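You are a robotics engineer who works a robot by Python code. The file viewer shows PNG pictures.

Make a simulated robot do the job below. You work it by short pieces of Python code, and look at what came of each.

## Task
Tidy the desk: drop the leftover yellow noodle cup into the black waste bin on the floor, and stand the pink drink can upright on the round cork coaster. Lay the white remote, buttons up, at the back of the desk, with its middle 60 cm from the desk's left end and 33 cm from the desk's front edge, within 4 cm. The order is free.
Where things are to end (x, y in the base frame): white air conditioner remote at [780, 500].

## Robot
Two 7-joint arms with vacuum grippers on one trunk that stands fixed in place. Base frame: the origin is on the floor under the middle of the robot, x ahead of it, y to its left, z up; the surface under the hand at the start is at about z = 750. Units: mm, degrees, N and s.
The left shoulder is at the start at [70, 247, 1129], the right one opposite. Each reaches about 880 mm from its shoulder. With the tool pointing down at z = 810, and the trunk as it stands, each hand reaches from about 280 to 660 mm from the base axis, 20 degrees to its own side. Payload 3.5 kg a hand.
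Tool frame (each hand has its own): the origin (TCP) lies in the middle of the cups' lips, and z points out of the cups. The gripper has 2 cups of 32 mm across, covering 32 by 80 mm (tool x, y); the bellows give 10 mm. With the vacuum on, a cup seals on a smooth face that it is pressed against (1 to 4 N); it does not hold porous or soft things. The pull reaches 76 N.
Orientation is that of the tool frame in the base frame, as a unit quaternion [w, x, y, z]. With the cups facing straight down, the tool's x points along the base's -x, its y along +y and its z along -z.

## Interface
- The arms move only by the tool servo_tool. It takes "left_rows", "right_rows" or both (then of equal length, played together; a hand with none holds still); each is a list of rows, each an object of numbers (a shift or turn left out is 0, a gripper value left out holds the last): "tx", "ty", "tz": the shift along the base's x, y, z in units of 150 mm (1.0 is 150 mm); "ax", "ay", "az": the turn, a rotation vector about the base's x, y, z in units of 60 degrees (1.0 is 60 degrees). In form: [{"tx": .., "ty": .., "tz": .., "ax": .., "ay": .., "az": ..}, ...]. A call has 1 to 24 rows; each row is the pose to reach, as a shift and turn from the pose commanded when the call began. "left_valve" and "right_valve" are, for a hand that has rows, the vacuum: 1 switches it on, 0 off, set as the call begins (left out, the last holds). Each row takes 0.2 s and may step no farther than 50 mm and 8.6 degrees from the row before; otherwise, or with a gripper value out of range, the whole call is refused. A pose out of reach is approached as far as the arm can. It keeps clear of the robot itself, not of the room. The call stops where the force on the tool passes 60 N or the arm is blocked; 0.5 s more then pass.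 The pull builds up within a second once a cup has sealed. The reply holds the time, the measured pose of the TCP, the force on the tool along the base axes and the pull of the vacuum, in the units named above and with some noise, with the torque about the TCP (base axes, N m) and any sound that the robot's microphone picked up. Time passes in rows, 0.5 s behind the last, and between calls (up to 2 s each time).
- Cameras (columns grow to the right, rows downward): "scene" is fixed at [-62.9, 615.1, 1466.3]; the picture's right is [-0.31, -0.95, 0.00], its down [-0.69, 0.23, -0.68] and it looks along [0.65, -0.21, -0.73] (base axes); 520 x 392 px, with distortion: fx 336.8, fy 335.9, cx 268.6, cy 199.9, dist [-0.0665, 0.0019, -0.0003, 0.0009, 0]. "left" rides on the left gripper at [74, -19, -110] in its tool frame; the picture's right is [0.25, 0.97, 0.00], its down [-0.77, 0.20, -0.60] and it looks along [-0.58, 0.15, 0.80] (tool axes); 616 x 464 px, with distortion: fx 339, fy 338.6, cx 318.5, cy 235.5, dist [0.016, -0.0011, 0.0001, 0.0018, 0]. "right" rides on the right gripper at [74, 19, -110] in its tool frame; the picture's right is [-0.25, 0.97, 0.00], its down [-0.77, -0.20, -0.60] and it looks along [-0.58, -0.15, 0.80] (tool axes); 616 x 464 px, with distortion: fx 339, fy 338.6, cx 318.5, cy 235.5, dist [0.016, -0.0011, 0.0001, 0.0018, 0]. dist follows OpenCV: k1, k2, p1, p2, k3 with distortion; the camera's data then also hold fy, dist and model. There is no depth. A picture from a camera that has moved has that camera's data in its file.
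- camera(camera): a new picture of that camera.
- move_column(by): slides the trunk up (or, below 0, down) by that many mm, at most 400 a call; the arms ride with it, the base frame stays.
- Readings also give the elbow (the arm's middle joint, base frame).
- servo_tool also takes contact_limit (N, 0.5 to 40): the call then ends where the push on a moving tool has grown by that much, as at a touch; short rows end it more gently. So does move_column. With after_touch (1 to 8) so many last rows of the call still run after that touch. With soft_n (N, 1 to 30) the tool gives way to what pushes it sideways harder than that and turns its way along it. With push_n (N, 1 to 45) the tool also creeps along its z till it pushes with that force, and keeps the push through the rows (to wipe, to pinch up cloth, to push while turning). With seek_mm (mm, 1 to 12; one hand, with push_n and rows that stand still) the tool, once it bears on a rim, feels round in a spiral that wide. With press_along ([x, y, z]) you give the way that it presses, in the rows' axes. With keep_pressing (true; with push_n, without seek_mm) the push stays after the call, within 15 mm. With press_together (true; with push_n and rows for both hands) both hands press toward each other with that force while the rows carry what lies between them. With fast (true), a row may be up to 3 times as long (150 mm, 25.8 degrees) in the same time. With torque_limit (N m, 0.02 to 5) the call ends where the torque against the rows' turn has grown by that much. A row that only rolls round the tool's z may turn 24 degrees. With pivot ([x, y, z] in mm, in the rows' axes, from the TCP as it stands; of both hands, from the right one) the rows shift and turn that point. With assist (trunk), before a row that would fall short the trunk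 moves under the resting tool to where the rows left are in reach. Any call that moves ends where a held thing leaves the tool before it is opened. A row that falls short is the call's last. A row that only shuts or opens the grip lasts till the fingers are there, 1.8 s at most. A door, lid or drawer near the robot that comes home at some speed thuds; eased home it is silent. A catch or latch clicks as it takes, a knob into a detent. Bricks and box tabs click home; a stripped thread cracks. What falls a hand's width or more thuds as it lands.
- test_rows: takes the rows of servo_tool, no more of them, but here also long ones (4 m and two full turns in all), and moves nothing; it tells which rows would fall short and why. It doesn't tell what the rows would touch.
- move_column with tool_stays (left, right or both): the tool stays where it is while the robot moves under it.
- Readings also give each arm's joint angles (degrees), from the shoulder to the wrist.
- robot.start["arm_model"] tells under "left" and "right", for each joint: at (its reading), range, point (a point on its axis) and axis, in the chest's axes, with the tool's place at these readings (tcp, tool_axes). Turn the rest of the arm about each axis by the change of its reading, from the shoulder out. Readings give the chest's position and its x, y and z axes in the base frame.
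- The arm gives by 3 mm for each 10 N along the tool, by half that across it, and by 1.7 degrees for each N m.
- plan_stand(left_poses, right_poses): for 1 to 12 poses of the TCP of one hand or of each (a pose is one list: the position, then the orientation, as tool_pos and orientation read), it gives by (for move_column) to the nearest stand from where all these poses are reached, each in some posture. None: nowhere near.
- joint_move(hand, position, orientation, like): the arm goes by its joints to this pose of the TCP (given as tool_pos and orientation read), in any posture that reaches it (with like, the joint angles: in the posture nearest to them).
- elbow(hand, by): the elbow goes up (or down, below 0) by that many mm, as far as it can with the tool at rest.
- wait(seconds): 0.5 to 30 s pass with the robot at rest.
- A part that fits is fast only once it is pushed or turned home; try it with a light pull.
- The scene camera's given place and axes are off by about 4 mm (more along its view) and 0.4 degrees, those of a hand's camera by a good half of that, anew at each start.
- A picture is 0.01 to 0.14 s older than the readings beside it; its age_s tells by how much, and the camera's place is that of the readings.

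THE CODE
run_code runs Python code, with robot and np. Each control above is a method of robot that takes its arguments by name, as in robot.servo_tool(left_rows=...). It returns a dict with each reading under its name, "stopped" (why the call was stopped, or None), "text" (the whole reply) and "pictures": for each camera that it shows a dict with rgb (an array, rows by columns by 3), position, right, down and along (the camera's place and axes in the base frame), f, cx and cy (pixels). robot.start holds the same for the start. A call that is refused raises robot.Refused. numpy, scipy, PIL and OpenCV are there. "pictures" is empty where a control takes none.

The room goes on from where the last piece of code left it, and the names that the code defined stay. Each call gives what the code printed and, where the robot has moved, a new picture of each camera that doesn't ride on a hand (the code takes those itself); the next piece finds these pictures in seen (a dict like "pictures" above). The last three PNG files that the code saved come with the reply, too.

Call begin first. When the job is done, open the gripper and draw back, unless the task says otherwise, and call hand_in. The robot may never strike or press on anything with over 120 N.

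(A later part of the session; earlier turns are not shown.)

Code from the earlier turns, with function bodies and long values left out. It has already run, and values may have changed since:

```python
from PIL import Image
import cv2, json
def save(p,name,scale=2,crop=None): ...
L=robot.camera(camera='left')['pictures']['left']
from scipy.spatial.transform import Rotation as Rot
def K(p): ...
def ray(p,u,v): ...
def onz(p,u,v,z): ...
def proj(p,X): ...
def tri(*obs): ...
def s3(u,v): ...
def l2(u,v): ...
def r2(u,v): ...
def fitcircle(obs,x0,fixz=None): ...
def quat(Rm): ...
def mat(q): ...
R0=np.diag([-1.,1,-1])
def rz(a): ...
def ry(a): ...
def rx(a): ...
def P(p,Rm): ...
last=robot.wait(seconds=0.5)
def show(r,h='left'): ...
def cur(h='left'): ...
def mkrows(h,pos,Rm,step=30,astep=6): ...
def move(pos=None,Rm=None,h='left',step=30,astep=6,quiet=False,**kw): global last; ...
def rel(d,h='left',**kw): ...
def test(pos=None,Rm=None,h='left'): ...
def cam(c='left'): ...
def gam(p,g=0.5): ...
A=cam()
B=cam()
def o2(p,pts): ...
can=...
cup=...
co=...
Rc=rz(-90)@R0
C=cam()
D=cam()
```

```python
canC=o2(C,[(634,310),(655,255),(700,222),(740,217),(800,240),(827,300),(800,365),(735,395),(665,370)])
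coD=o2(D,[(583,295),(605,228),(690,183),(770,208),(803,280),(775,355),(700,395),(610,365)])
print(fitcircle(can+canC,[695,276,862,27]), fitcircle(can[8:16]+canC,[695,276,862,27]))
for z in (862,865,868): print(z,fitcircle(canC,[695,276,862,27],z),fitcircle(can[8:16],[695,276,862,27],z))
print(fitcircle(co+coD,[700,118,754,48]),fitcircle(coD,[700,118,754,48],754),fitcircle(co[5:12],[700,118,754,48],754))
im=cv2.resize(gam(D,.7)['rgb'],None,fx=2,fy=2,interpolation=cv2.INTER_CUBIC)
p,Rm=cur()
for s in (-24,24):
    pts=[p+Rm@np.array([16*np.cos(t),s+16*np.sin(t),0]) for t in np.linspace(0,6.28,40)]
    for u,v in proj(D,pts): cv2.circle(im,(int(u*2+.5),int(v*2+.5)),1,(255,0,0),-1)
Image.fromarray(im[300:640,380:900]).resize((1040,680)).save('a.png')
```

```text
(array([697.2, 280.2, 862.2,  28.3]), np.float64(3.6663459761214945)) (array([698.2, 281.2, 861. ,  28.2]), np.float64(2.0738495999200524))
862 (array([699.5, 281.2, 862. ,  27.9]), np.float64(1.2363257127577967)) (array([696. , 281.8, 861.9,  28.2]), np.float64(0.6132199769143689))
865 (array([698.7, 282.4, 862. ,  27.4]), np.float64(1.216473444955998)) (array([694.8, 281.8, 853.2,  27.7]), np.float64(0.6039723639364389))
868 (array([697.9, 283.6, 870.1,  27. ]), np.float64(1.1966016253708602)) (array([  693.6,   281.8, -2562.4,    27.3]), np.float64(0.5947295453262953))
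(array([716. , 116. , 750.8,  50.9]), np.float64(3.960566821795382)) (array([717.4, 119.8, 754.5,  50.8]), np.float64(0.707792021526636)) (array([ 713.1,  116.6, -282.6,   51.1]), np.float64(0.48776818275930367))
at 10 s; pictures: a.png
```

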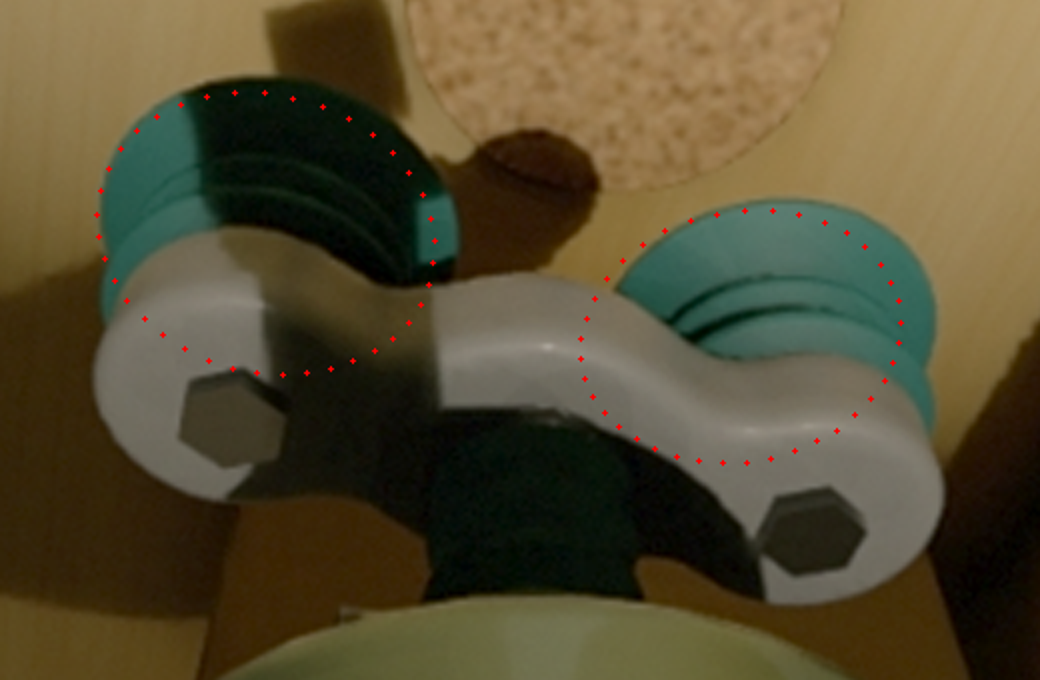

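```python
move((672,280.3,940),Rc)
move((672,280.3,882),Rc,step=15)
move((672,280.3,852),Rc,step=2,contact_limit=4,left_valve=1)
last=robot.wait(seconds=1);show(last)
E=cam(); save(gam(E,.7),'a.png')
```

```text
t 11.2 stop None pos [670.3, 280.3, 940.2] q [0.001, 0.706, 0.708, 0.0] F [-0.2, 0.9, -0.3] T [-0.02, 0.01, 0.01] pull 0.0 J [113.2, -9.6, -43.5, 57.3, -65.4, -41.4, -47.1] elb [406.4, 210.2, 1244.5] chest [-0.8, -0.3, 1127.6]
   > left joints allow a turn about the tool's z of: [130.0, -320.0]
t 12.6 stop None pos [672.1, 280.5, 880.9] q [0.0, 0.709, 0.705, -0.002] F [-0.4, 0.3, 0.2] T [0.01, 0.02, -0.02] pull 0.0 J [107.3, -10.0, -44.0, 56.7, -61.5, -37.0, -49.5] elb [416.2, 205.3, 1213.5] chest [-1.0, 0.1, 1127.6]
   > left joints allow a turn about the tool's z of: [140.0, -320.0]
t 14.8 stop stopped in row 8 (left hand): the force on the tool changed by as much as was asked; the commanded pose now lies on the row's line, as far along as the tool got pos [675.1, 280.3, 867.1] q [0.007, 0.708, 0.706, 0.006] F [0.4, 0.0, -0.6] T [-0.01, -0.74, -0.01] pull 37.8 J [106.1, -10.8, -44.7, 57.8, -59.8, -34.1, -50.6] elb [416.0, 202.6, 1205.6] chest [0.5, 0.3, 1128.2]
   > left joints allow a turn about the tool's z of: [140.0, -320.0]
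   > stopped in row 8 (left hand): the force on the tool changed by as much as was asked; the commanded pose now lies on the row's line, as far along as the tool got
t 15.8 stop None pos [675.1, 280.2, 867.3] q [0.007, 0.708, 0.706, 0.006] F [-0.2, 0.4, -0.5] T [0.01, -0.72, 0.02] pull 38.3 J [106.1, -10.8, -44.7, 57.7, -59.9, -34.2, -50.6] elb [418.0, 205.7, 1203.3] chest [0.5, 0.3, 1128.3]
at 16 s; pictures: scene, a.png
```

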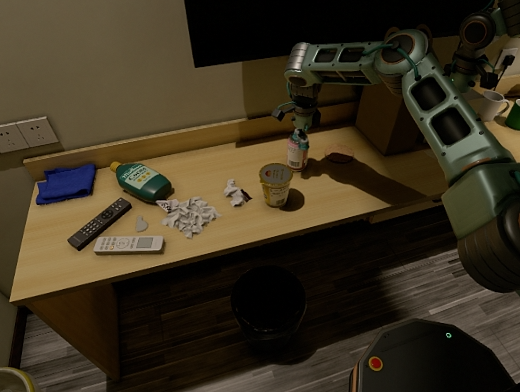

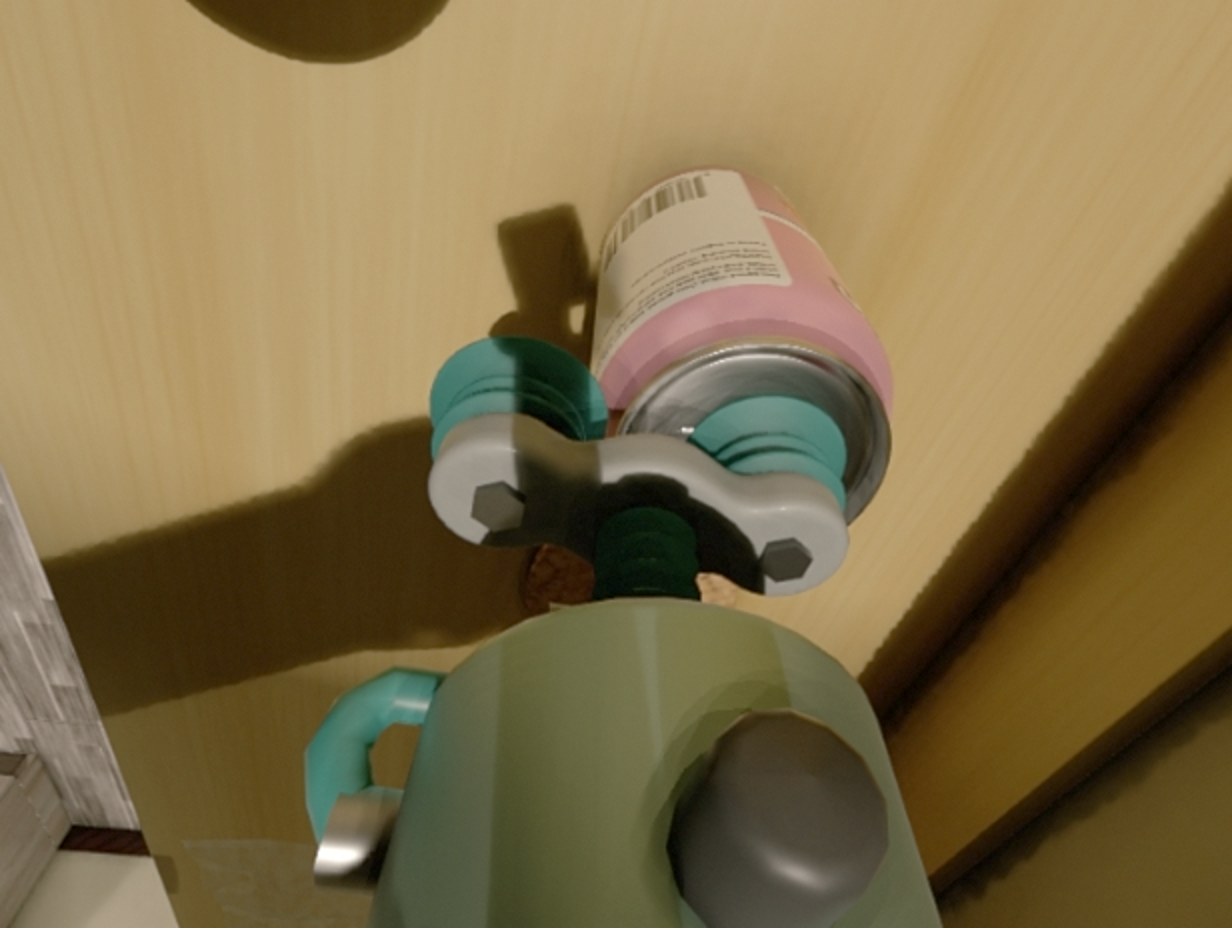

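```python
rel((0,0,10),step=2.5)
rel((0,0,15),step=5)
last=robot.wait(seconds=1);show(last)
E2=cam(); save(gam(E2,.7),'a.png'); S2=cam('scene'); save(gam(S2,.7),'s.png',6,(240,80,380,200))
```

```text
t 17.7 stop None pos [672.1, 280.0, 878.6] q [0.002, 0.709, 0.705, 0.002] F [-0.5, -0.4, -4.0] T [-0.03, -0.73, -0.02] pull 37.8 J [107.3, -10.6, -44.4, 57.7, -61.0, -36.0, -50.0] elb [415.7, 201.9, 1212.8] chest [0.4, 0.1, 1128.3]
   > left joints allow a turn about the tool's z of: [140.0, -320.0]
t 18.8 stop None pos [672.3, 280.5, 894.3] q [0.002, 0.709, 0.705, 0.002] F [0.0, 0.8, -3.0] T [-0.04, -0.76, 0.0] pull 38.2 J [108.8, -10.5, -44.2, 57.9, -61.9, -37.2, -49.6] elb [414.5, 204.1, 1219.5] chest [0.6, 0.3, 1128.2]
   > left joints allow a turn about the tool's z of: [140.0, -320.0]
t 19.8 stop None pos [672.1, 280.5, 894.7] q [0.002, 0.709, 0.705, 0.002] F [-0.2, -0.2, -3.2] T [0.02, -0.74, 0.0] pull 37.7 J [108.9, -10.6, -44.3, 57.9, -61.9, -37.2, -49.7] elb [414.5, 204.1, 1219.5] chest [0.5, 0.3, 1128.3]
at 20 s; pictures: scene, a.png, s.png
```

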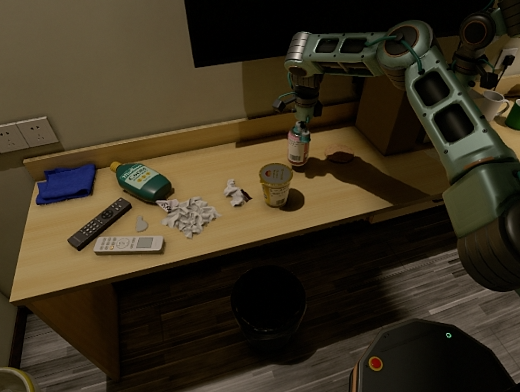

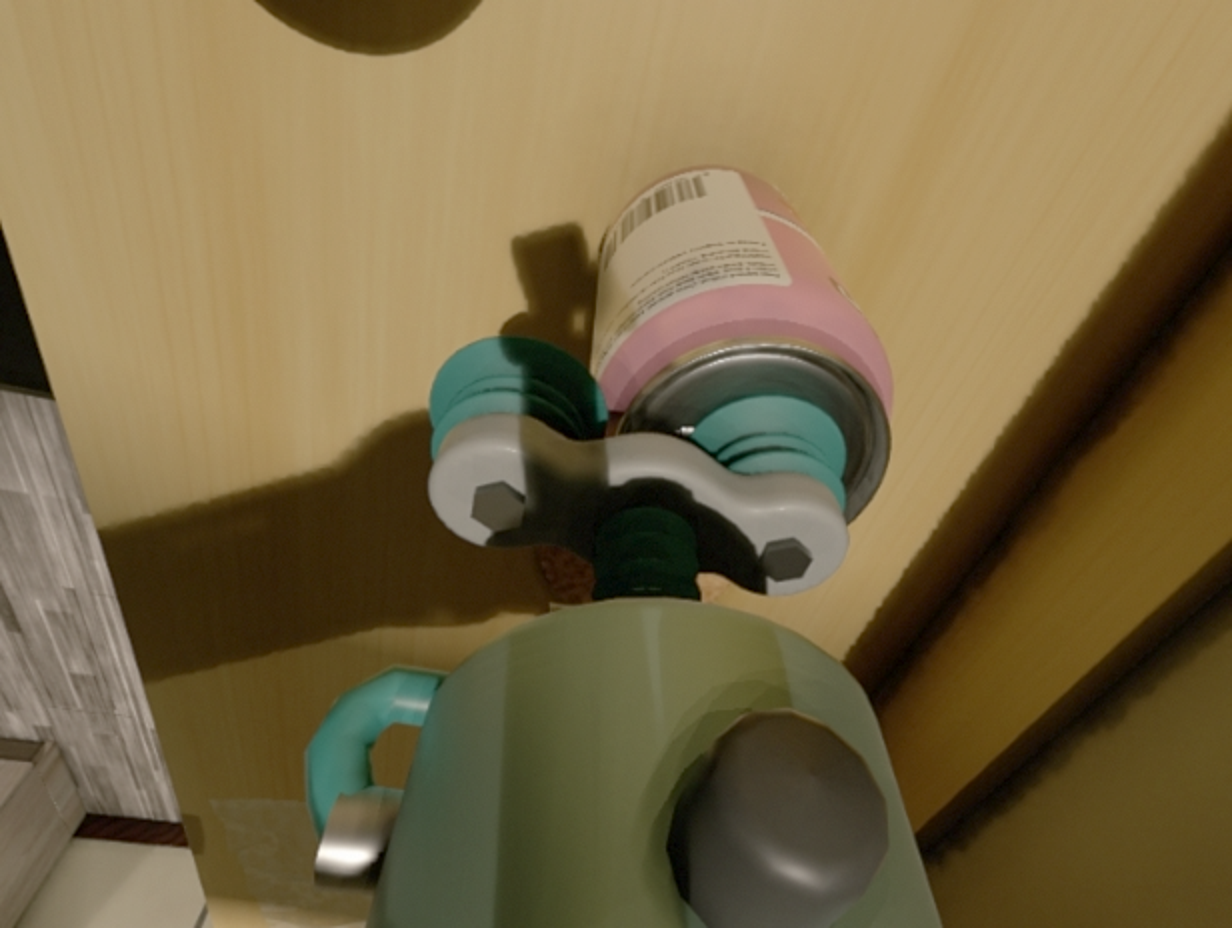

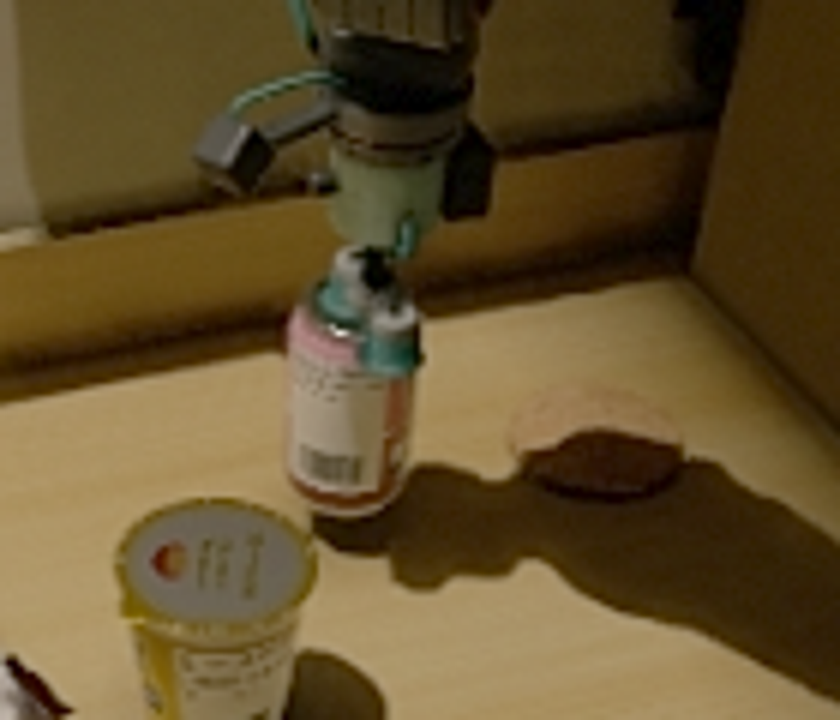

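```python
test((690,117,897),Rc)
move((690,117,897),None,step=12)
test((690,117,868),None)
F_=cam(); save(gam(F_,.7),'a.png'); S2=cam('scene'); save(gam(S2,.7),'s.png',6,(270,80,410,200))
```

```text
every row is in reach
t 23.6 stop None pos [691.1, 116.4, 895.7] q [0.002, 0.709, 0.705, 0.002] F [-0.2, -0.3, -2.5] T [0.03, -0.72, -0.02] pull 37.7 J [107.0, -17.5, -29.3, 44.3, -56.7, -49.4, -33.7] elb [405.8, 154.2, 1203.6] chest [0.5, 0.1, 1128.2]
   > left joints allow a turn about the tool's z of: [160.0, -320.0]
every row is in reach
at 24 s; pictures: scene, a.png, s.png
```

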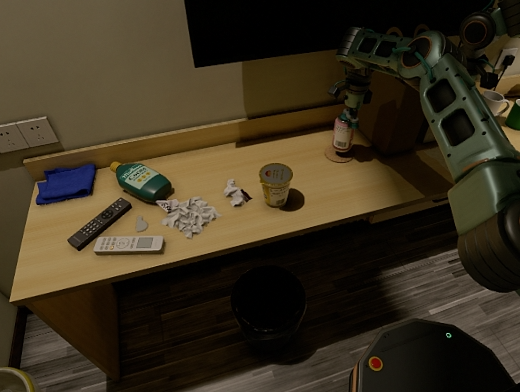

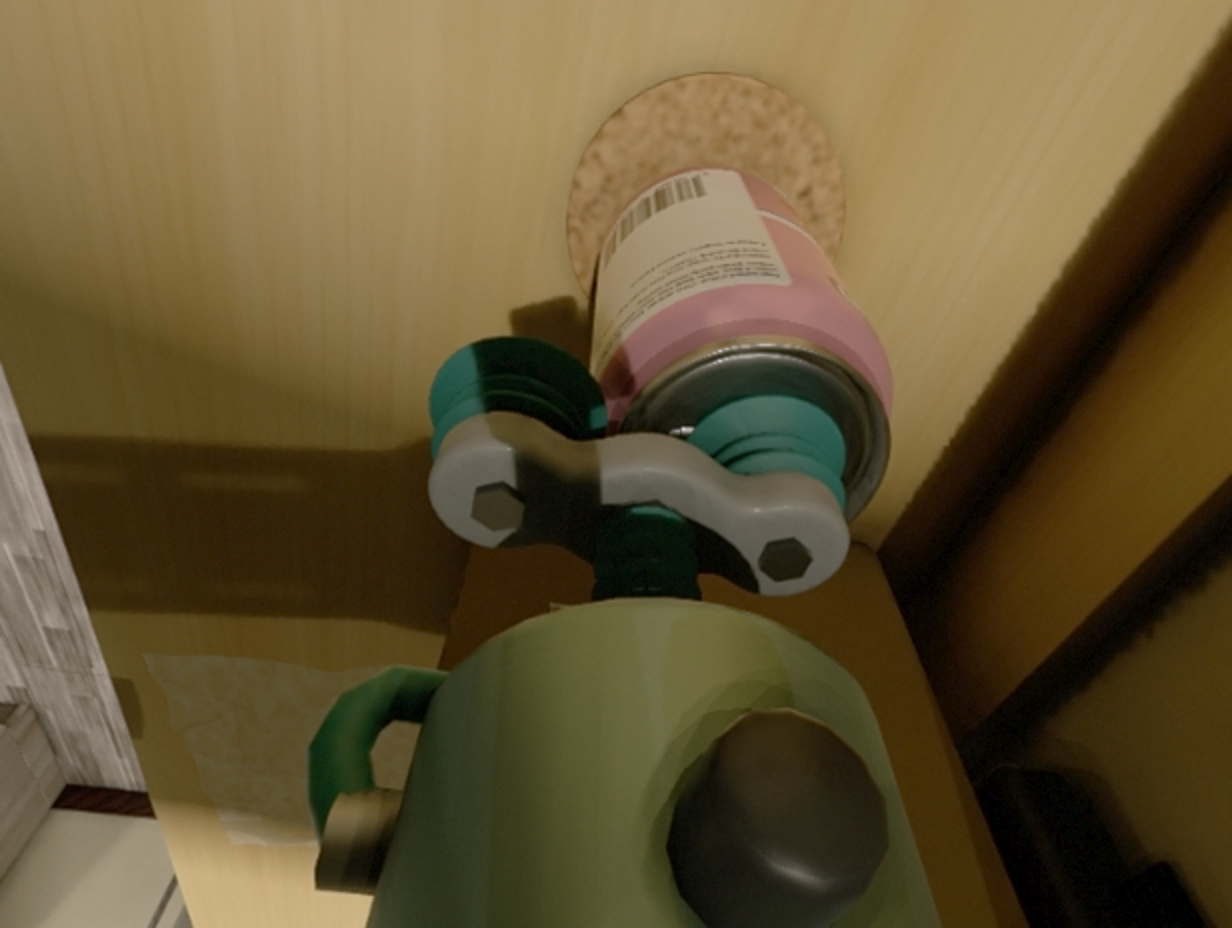

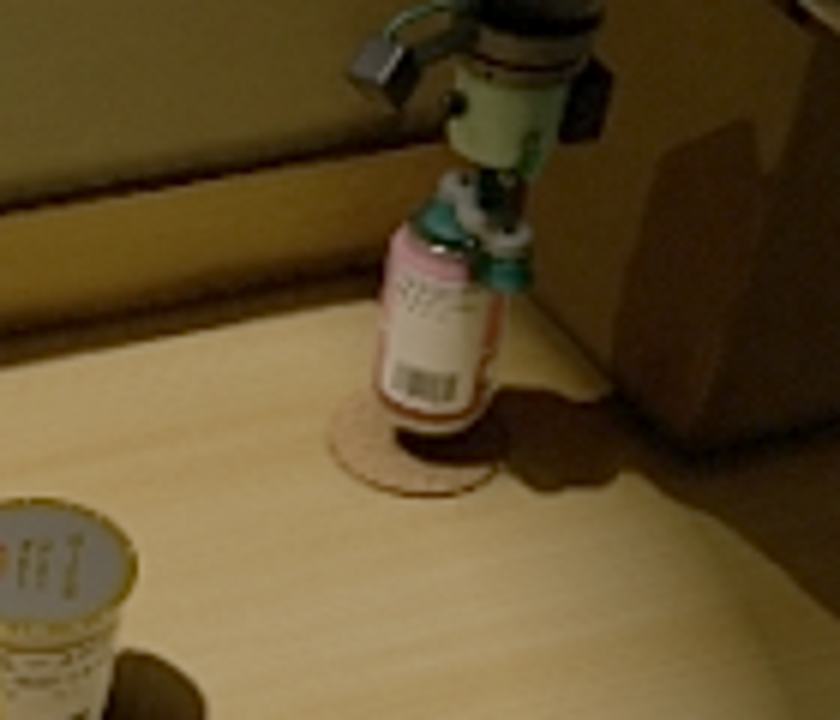

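```python
move((690.5,118,882),None,step=4)
move((690.5,118,864),None,step=1,contact_limit=4)
last=robot.wait(seconds=1);show(last)
F_=cam(); save(gam(F_,.7),'a.png'); S2=cam('scene'); save(gam(S2,.7),'s.png',6,(270,80,410,200))
```

```text
t 25.0 stop None pos [689.5, 118.7, 881.5] q [0.002, 0.709, 0.705, 0.002] F [0.3, 0.1, -3.1] T [0.01, -0.7, -0.01] pull 38.0 J [105.8, -17.9, -30.4, 45.0, -55.9, -47.6, -34.5] elb [406.5, 149.5, 1197.7] chest [0.5, 0.2, 1128.3]
   > left joints allow a turn about the tool's z of: [160.0, -320.0]
t 28.3 stop stopped in row 14 (left hand): the force on the tool changed by as much as was asked; the commanded pose now lies on the row's line, as far along as the tool got pos [692.3, 118.3, 872.3] q [0.003, 0.709, 0.705, 0.002] F [0.3, -0.2, -1.4] T [-0.03, -0.77, -0.02] pull 37.9 J [104.4, -17.6, -30.2, 43.6, -55.0, -47.7, -34.7] elb [407.8, 155.1, 1186.7] chest [0.2, -0.0, 1128.2]
   > left joints allow a turn about the tool's z of: [160.0, -320.0]
   > stopped in row 14 (left hand): the force on the tool changed by as much as was asked; the commanded pose now lies on the row's line, as far along as the tool got
t 29.3 stop None pos [691.5, 117.5, 872.6] q [0.001, 0.709, 0.705, 0.0] F [1.2, -0.2, -3.2] T [0.03, -0.73, -0.01] pull 37.5 J [104.6, -17.7, -30.2, 44.0, -55.2, -47.8, -34.6] elb [409.8, 149.4, 1188.8] chest [0.4, 0.1, 1128.3]
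at 29 s; pictures: scene, a.png, s.png
```

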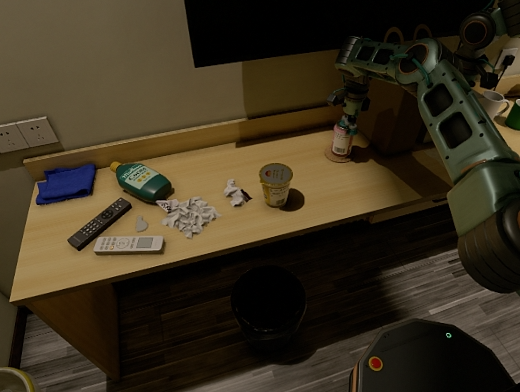

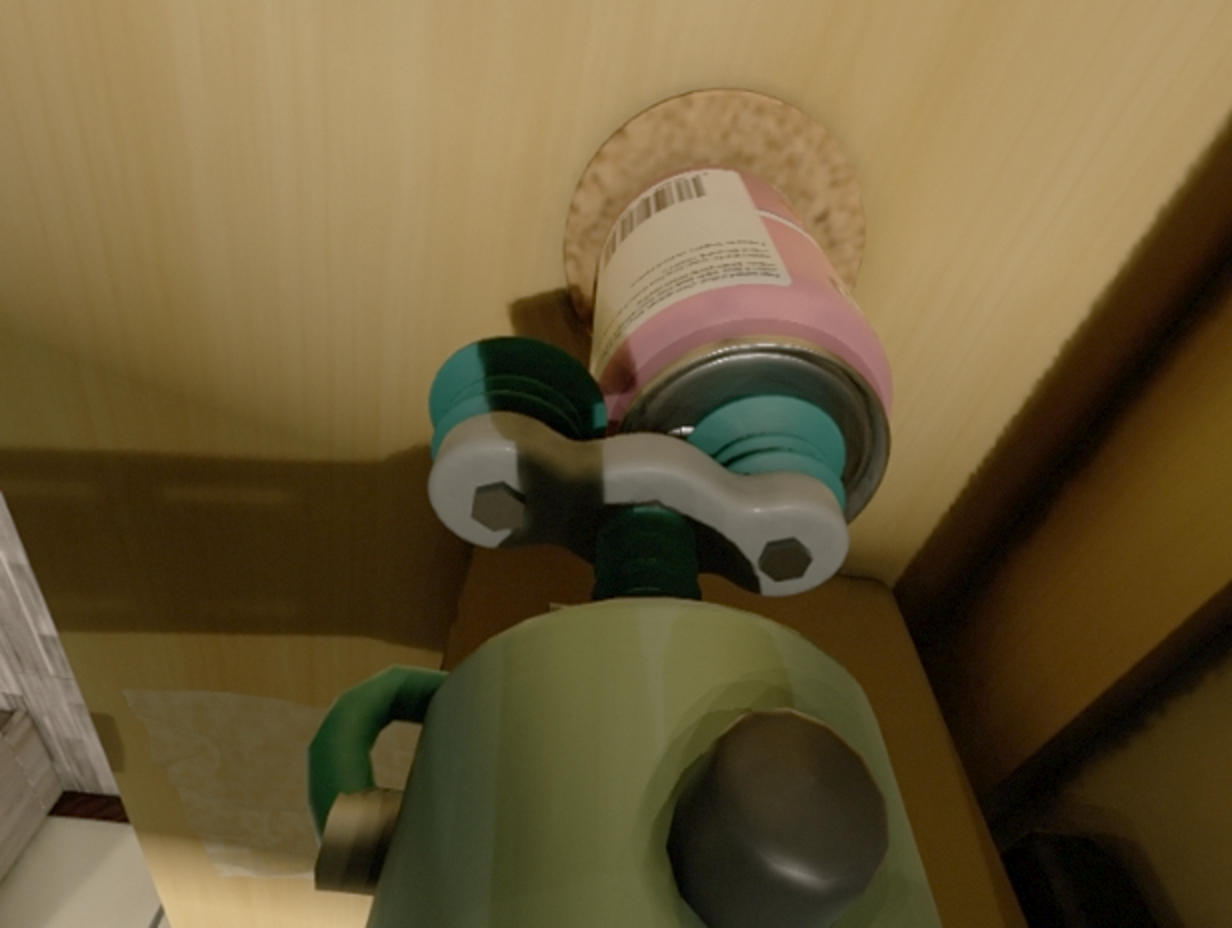

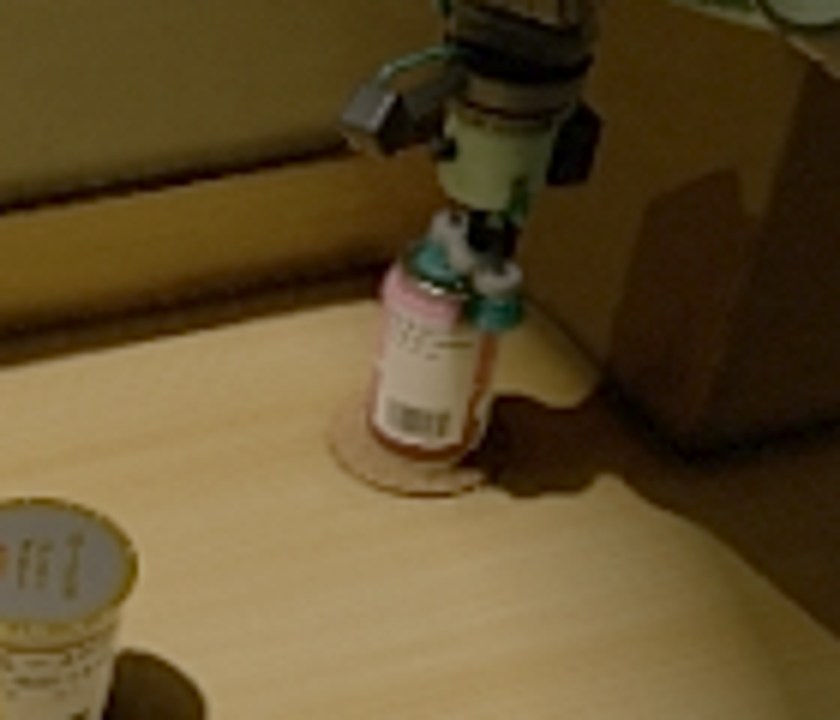

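```python
print('coaster',fitcircle(o2(F_,[(564,240),(590,160),(650,106),(720,89),(800,110),(850,165),(864,230),(572,300)]),[714,118,755,50],755))
print('cantop',fitcircle(o2(F_,[(618,420),(660,372),(760,337),(840,357),(888,420),(880,480),(850,522)]),[714,118,755,28],870))
rel((0,0,-1.2),step=0.6)
last=robot.wait(seconds=0.5);show(last)
```

```text
coaster (array([717.8, 119.3, 754.9,  50.3]), np.float64(0.29984066878279236))
cantop (array([715.8, 116.9, 755. ,  28.5]), np.float64(0.20994584936006788))
t 29.9 stop None pos [691.4, 117.5, 872.4] q [0.002, 0.709, 0.705, 0.001] F [-1.3, -0.2, -0.6] T [0.01, -0.82, -0.01] pull 37.6 J [104.6, -17.7, -30.3, 44.0, -55.1, -47.6, -34.7] elb [409.0, 151.9, 1190.3] chest [-0.8, 0.4, 1128.3]
   > left joints allow a turn about the tool's z of: [160.0, -320.0]
t 30.4 stop None pos [691.5, 117.4, 872.3] q [0.002, 0.709, 0.705, 0.001] F [-1.3, -0.3, 1.4] T [0.03, -0.79, -0.01] pull 37.4 J [104.6, -17.7, -30.3, 44.1, -55.1, -47.6, -34.7] elb [409.0, 151.9, 1190.3] chest [-0.7, 0.4, 1128.3]
at 30 s; pictures: scene
```

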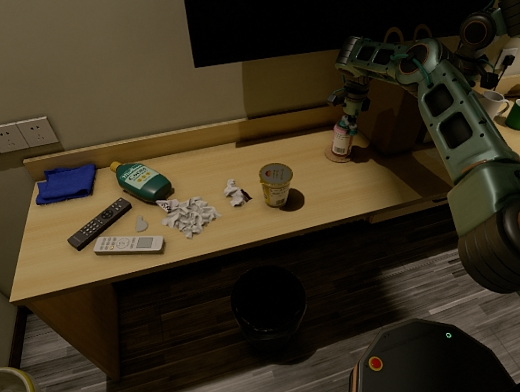

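```python
last=robot.servo_tool(left_rows=[{'tz':0}]*4,left_valve=0);show(last)
rel((0,0,12),step=3)
move((680,130,950),Rc,step=15)
F_=cam(); save(gam(F_,.7),'a.png'); S2=cam('scene'); save(gam(S2,.7),'s.png',6,(270,80,410,200))
```

```text
t 32.7 stop None pos [690.5, 118.4, 872.0] q [0.002, 0.709, 0.705, 0.001] F [-0.3, -0.1, 0.7] T [-0.03, 0.0, -0.01] pull 0.0 J [104.4, -17.7, -30.3, 43.9, -55.1, -47.5, -34.6] elb [408.3, 152.7, 1187.4] chest [0.5, -0.1, 1128.8]
   > left joints allow a turn about the tool's z of: [160.0, -320.0]
t 33.9 stop None pos [690.8, 117.3, 883.0] q [0.002, 0.709, 0.705, 0.001] F [0.8, 0.2, -0.4] T [-0.03, 0.02, -0.01] pull 0.1 J [105.8, -17.6, -30.0, 44.5, -55.9, -48.2, -34.4] elb [407.9, 155.0, 1194.6] chest [0.2, -0.3, 1128.8]
   > left joints allow a turn about the tool's z of: [160.0, -320.0]
t 35.3 stop None pos [679.2, 130.8, 950.0] q [-0.002, 0.706, 0.708, -0.001] F [0.6, -0.8, -0.2] T [0.02, -0.01, -0.02] pull 0.0 J [114.2, -17.3, -29.3, 49.9, -60.8, -50.8, -33.2] elb [395.6, 154.0, 1244.2] chest [0.2, -0.2, 1128.7]
   > left joints allow a turn about the tool's z of: [160.0, -320.0]
at 35 s; pictures: scene, a.png, s.png
```

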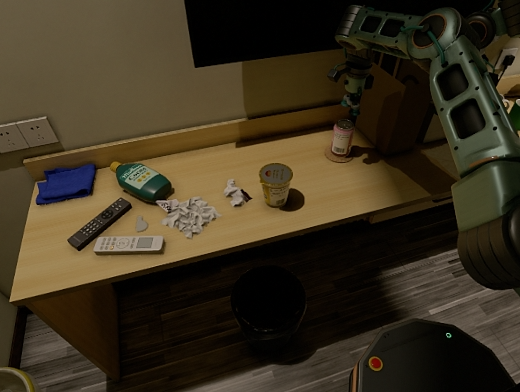

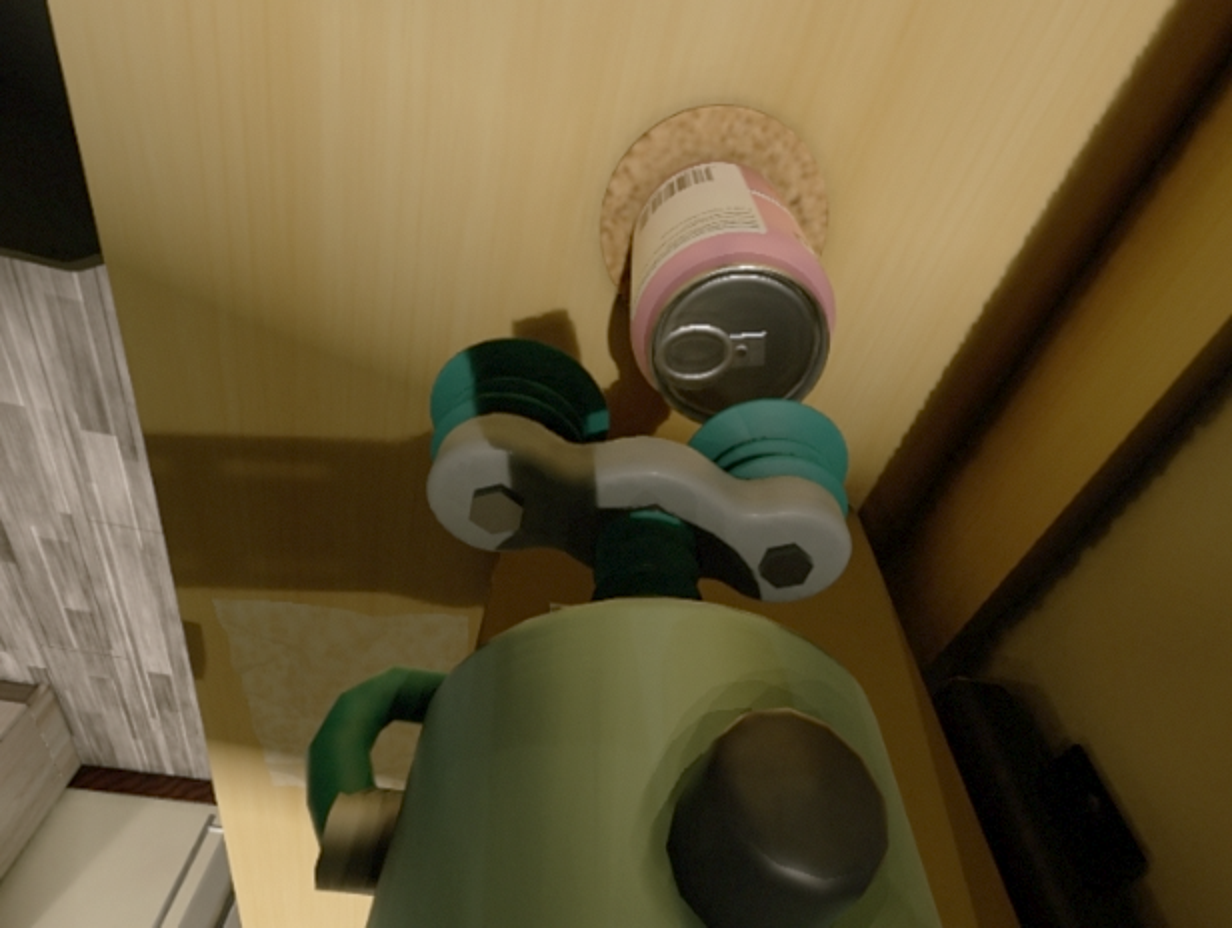

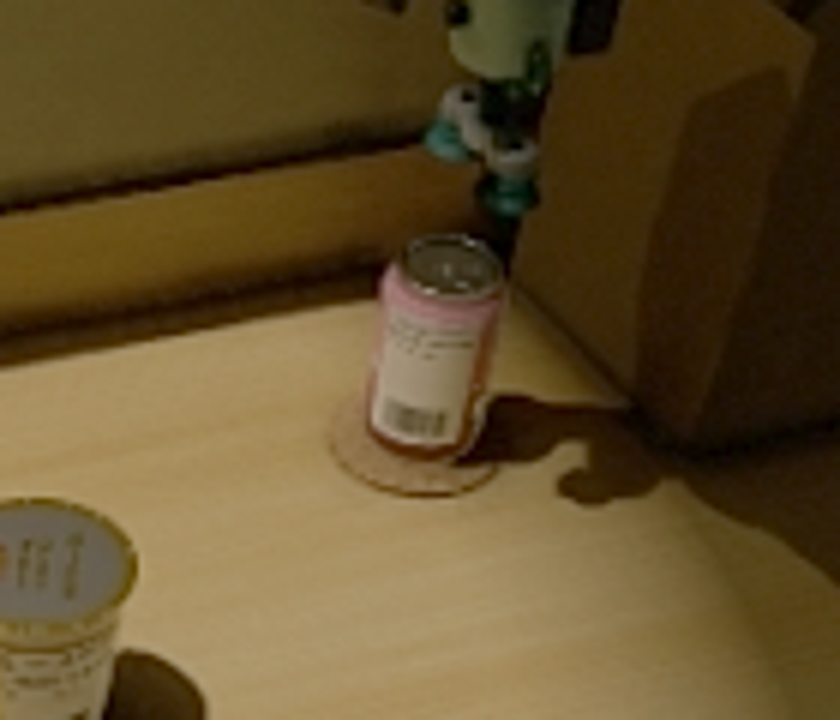

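```python
test((300,-200,1050),R0,h='right')
move((300,-200,1050),R0,h='right')
Rr=rz(-16)@R0
test((520,520,1020),Rr)
move((520,520,1020),Rr)
last=robot.move_column(by=-100);show(last)
test((470,735,880),Rr)
```

```text
right hand would fall short: row 9 (row 9: joint 1, 4 at its end (1 is at the shoulder); short by 20.0 mm and 0.0 degrees; the last pose is in reach with the trunk moved by -50.0 mm; with assist the robot looks for a place from which the rows are in reach)
t 37.5 stop None pos [313.7, -185.9, 1051.0] q [0.0, -0.001, 1.0, 0.0] F [0.4, 0.2, 0.0] T [0.0, 0.04, 0.0] pull 0.0 J [169.6, 24.3, 38.4, 143.9, 33.1, -38.0, 15.9] elb [153.8, -376.0, 1453.3] chest [0.9, -0.0, 1129.1]
   > right hand out of reach, approached as far as the arm can: row 9 (row 9: joint 1, 4 at its end (1 is at the shoulder); short by 19.0 mm and 0.0 degrees)
   > right joints allow a turn about the tool's z of: [150.0, -180.0]
every row is in reach
t 41.1 stop None pos [519.9, 520.7, 1020.4] q [-0.003, 0.138, 0.99, 0.001] F [0.3, -0.1, 0.5] T [0.01, -0.01, 0.01] pull 0.0 J [132.1, 5.7, -54.7, 85.2, -53.1, -45.0, -18.5] elb [345.4, 305.9, 1353.7] chest [0.5, 0.7, 1129.3]
   > left joints allow a turn about the tool's z of: [160.0, -260.0]
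t 42.9 stop None pos [519.9, 519.7, 922.0] q [-0.003, 0.138, 0.99, 0.002] F [-0.1, -1.0, -0.1] T [0.0, -0.02, 0.02] pull 0.1 J [131.8, 5.4, -55.3, 85.0, -54.1, -44.9, -17.8] elb [345.5, 307.0, 1248.6] chest [-0.2, 0.6, 1028.6]
every row is in reach
at 43 s; pictures: scene
```

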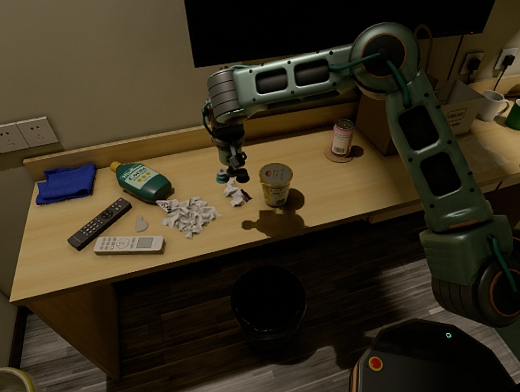

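```python
move((470,735,880),Rr)
G=cam(); save(gam(G,.9),'a.png')
last=robot.move_column(by=-50);show(last)
test((490,745,830),Rr)
move((490,745,830),Rr)
H=cam(); save(gam(H,.9),'b.png')
```

```text
t 45.2 stop None pos [469.3, 734.5, 878.2] q [0.001, 0.139, 0.99, -0.001] F [1.0, 0.1, -0.4] T [0.02, -0.03, -0.02] pull 0.1 J [125.4, 40.7, -50.4, 48.2, -51.7, -60.2, -26.8] elb [288.7, 499.1, 1160.8] chest [0.2, 0.1, 1028.6]
   > left joints allow a turn about the tool's z of: [180.0, -310.0]
t 46.4 stop None pos [468.5, 735.0, 829.0] q [0.002, 0.139, 0.99, -0.001] F [0.0, 0.5, 0.0] T [0.0, 0.02, 0.0] pull 0.0 J [125.3, 40.8, -50.7, 47.8, -52.4, -60.1, -26.2] elb [289.0, 497.3, 1112.4] chest [0.9, 1.1, 978.8]
every row is in reach
t 47.4 stop None pos [489.2, 747.0, 830.1] q [0.0, 0.14, 0.99, 0.001] F [0.4, -0.2, 0.0] T [-0.01, 0.03, 0.01] pull 0.1 J [121.7, 45.1, -40.8, 37.7, -47.6, -68.2, -26.6] elb [287.8, 511.8, 1083.8] chest [1.0, 0.9, 978.8]
   > left joints allow a turn about the tool's z of: [160.0, -290.0]
at 47 s; pictures: scene, a.png, b.png
```

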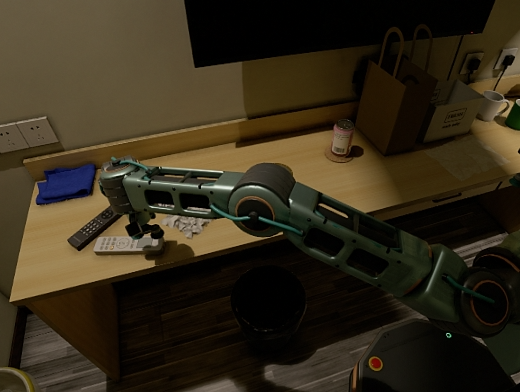

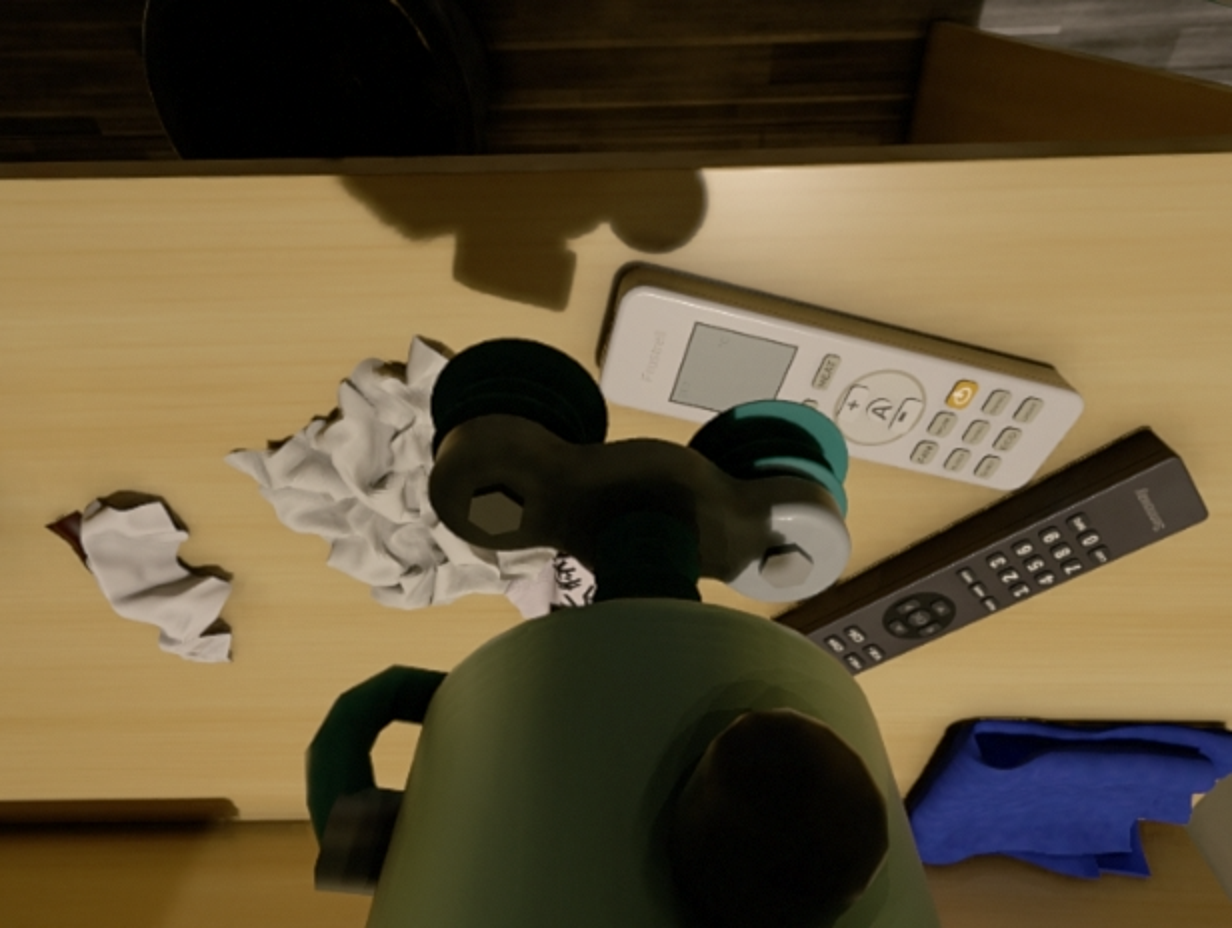

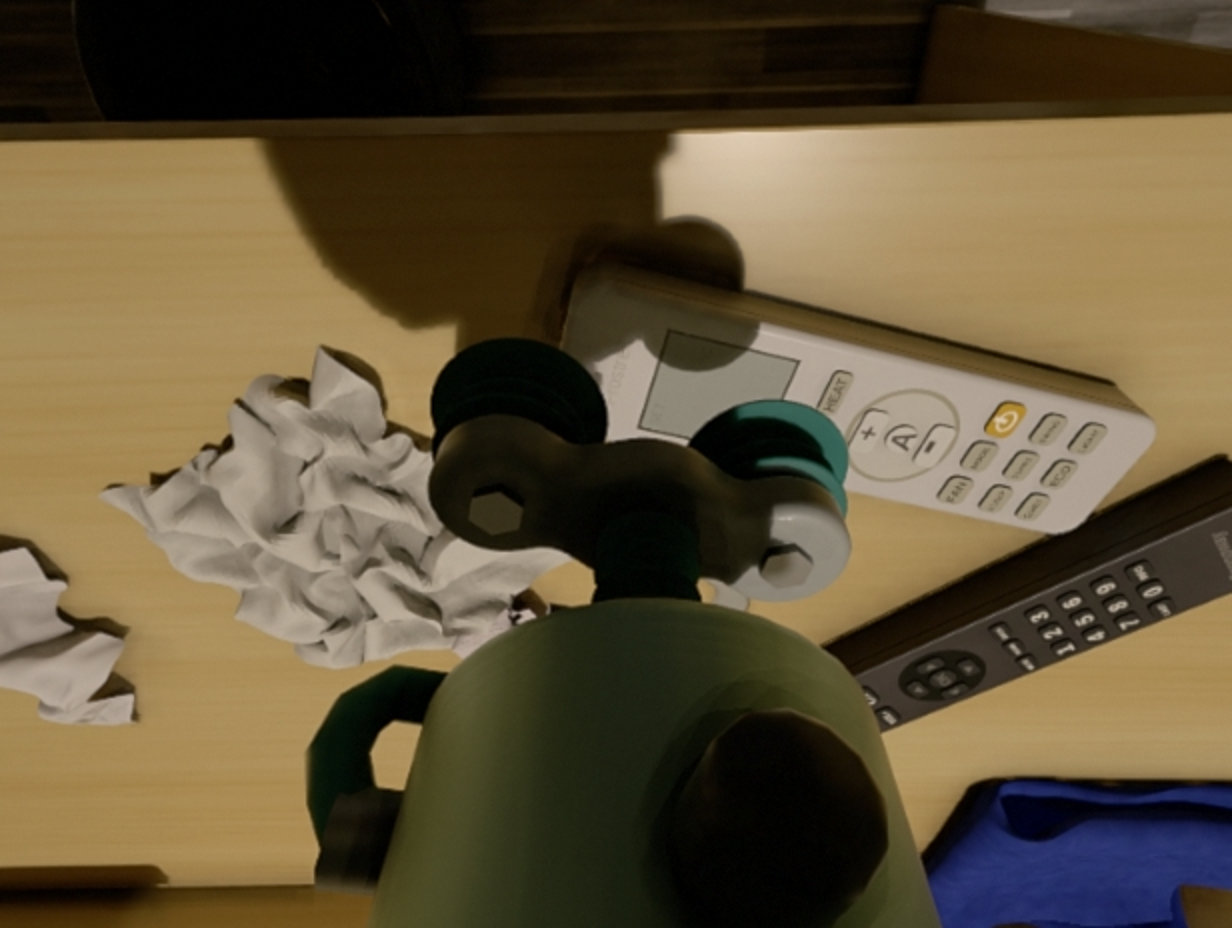

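```python
for g,h in [((695,322),(669,330)),((798,346),(800,361)),((669,402),(638,428)),((962,393),(1006,418))]:
    print(tri(o2(G,[g])[0],o2(H,[h])[0]))
print(tri(o2(G,[(962,393)])[0],o2(H,[(1006,418)])[0],l2(1027,466),s3(335,742)))
for z in (770,775):
    print(z,'screen',[onz(*o,z) for o in o2(G,[(695,322),(798,346),(669,402)])],[onz(*o,z) for o in o2(H,[(669,330),(800,361),(638,428)])])
    print('outline',[onz(*o,z) for o in o2(G,[(632,282),(1090,393),(1018,494),(595,394)])],'heat',[onz(*o,z) for o in o2(G,[(826,372),(817,369)])],'wheel',onz(*o2(G,[(880,408)])[0],z))
print('edge',[onz(*o,750) for o in o2(G,[(0,178),(600,169),(1230,153)])],[onz(*o,750) for o in o2(H,[(0,140),(600,132),(1230,113)])])
print('back',[onz(*o,750) for o in o2(G,[(270,820)])],[onz(*o,750) for o in o2(H,[(250,885)])],[onz(*o,750) for o in o2(B,[(900,582),(1230,645)])])
AM=robot.start['arm_model']['left']
def fk(J,chest=(0,0,0)):
    pts=[np.array(p,float) for p in AM['point']]+[np.array(AM['tcp'],float)]
    ax=[np.array(a,float)/np.linalg.norm(a) for a in AM['axis']];T=np.array(AM['tool_axes'],float).T
    for i in range(7):
        Rj=Rot.from_rotvec(ax[i]*np.radians(J[i]-AM['at'][i])).as_matrix()
        for k in range(i+1,8): pts[k]=pts[i]+Rj@(pts[k]-pts[i])
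        for k in range(i+1,7): ax[k]=Rj@ax[k]
        T=Rj@T
    return np.array(pts)+np.array(chest),T
print(fk(last['left_joint angles'],last['chest position']))
for j4 in (2,10,15,20,25,30,38,45):
    J=list(last['left_joint angles']);J[3]=j4;p,_=fk(J);print(j4,np.linalg.norm(p[5]-p[1]))
```

```text
(array([495.8, 755.2, 767.8]), [0.1, 0.1])
(array([498. , 788.5, 783.2]), [0.1, 0.1])
(array([528.2, 746.1, 767.7]), [0.2, 0.2])
(array([522.4, 851.9, 774.9]), [0.0, 0.0])
(array([515.8, 842.8, 784.3]), [3.6, 2.7, 2.5, 5.0])
770 screen [array([494.7, 755. , 770. ]), array([504.7, 791.7, 770. ]), array([527. , 746.2, 770. ])] [array([494.8, 755.1, 770. ]), array([505.1, 791.8, 770. ]), array([526.6, 746. , 770. ])]
outline [array([479.9, 733.5, 770. ]), array([526.4, 901. , 770. ]), array([574.2, 890. , 770. ]), array([522.9, 718.5, 770. ])] heat [array([515.4, 803.1, 770. ]), array([514.1, 799.7, 770. ])] wheel [531.2 825.6 770. ]
775 screen [array([492.4, 754.6, 775. ]), array([502.2, 790.5, 775. ]), array([523.9, 746. , 775. ])] [array([492.5, 754.9, 775. ]), array([502.5, 790.5, 775. ]), array([523.3, 746.1, 775. ])]
outline [array([477.9, 733.6, 775. ]), array([523.3, 897.3, 775. ]), array([570.1, 886.6, 775. ]), array([520. , 718.9, 775. ])] heat [array([512.6, 801.7, 775. ]), array([511.3, 798.3, 775. ])] wheel [528.1 823.6 775. ]
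edge [array([448.4, 524. , 750. ]), array([449. , 723.5, 750. ]), array([449.7, 926. , 750. ])] [array([448.7, 585.5, 750. ]), array([449.4, 737.9, 750. ]), array([449.5, 894.7, 750. ])]
back [array([886.7, 459.7, 750. ])] [array([886.5, 488.8, 750. ])] [array([888.2, 528.8, 750. ]), array([887.2, 779.1, 750. ])]
(array([[  70.9,  174.9,  978.9],
       [  70.9,  247.4,  978.9],
       [ 135.2,  323.3, 1018.6],
       [ 285.5,  514.8, 1083.9],
       [ 419.1,  732.6, 1049.1],
       [ 490. ,  746.1, 1020.3],
       [ 490.1,  746.2,  965.3],
       [ 490.2,  746.3,  830.3]]), array([[-1. ,  0.3,  0. ],
       [ 0.3,  1. ,  0. ],
       [-0. ,  0. , -1. ]]))
2 669.070286967978
10 670.9777622371963
15 670.5306960361034
20 668.8232886064563
25 665.8589134999584
30 661.6434308490481
38 652.3180973499437
45 641.5860823946826
at 47 s; pictures: none, as the robot has not moved
```

```python
print('wad B',[onz(*o,755) for o in o2(B,[(1022,305),(1060,310),(1215,205),(1065,180)])])
print('wad G',[onz(*o,755) for o in o2(G,[(230,660),(165,650),(228,580),(48,528),(130,495)])])
print(tri(o2(G,[(231,660)])[0],o2(H,[(135,722)])[0]),tri(o2(G,[(228,581)])[0],o2(H,[(124,637)])[0]))
print('big wad',[onz(*o,755) for o in o2(H,[(320,346),(100,495),(385,410)])])
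Rr=rz(-15.6)@R0
test((502.2,727.4,795),Rr)
move((502.2,727.4,795),Rr,step=10)
I=cam(); save(gam(I,.9),'a.png')
test((502.2,727.4,765),Rr)
```

```text
wad B [array([698.6, 490.9, 755. ]), array([696.4, 509.7, 755. ]), array([638.4, 543.9, 755. ]), array([644.9, 475.7, 755. ])]
wad G [array([697. , 506.2, 755. ]), array([687.6, 474.5, 755. ]), array([634.6, 529.3, 755. ]), array([598.7, 460. , 755. ]), array([579.9, 506.9, 755. ])]
(array([694.1, 508.6, 757. ]), [0.3, 0.3]) (array([638.6, 526.6, 752.3]), [0.4, 0.4])
big wad [array([504.9, 651.2, 755. ]), array([560.3, 557.6, 755. ]), array([527.8, 665. , 755. ])]
every row is in reach
t 48.8 stop None pos [503.1, 725.6, 794.2] q [0.0, 0.135, 0.991, 0.001] F [0.1, 0.4, -1.2] T [0.0, 0.06, 0.0] pull 0.2 J [118.0, 41.7, -42.0, 42.2, -47.8, -61.3, -24.9] elb [305.4, 499.1, 1074.9] chest [1.0, 1.1, 978.8]
   > left joints allow a turn about the tool's z of: [170.0, -300.0]
every row is in reach
at 49 s; pictures: scene, a.png
```

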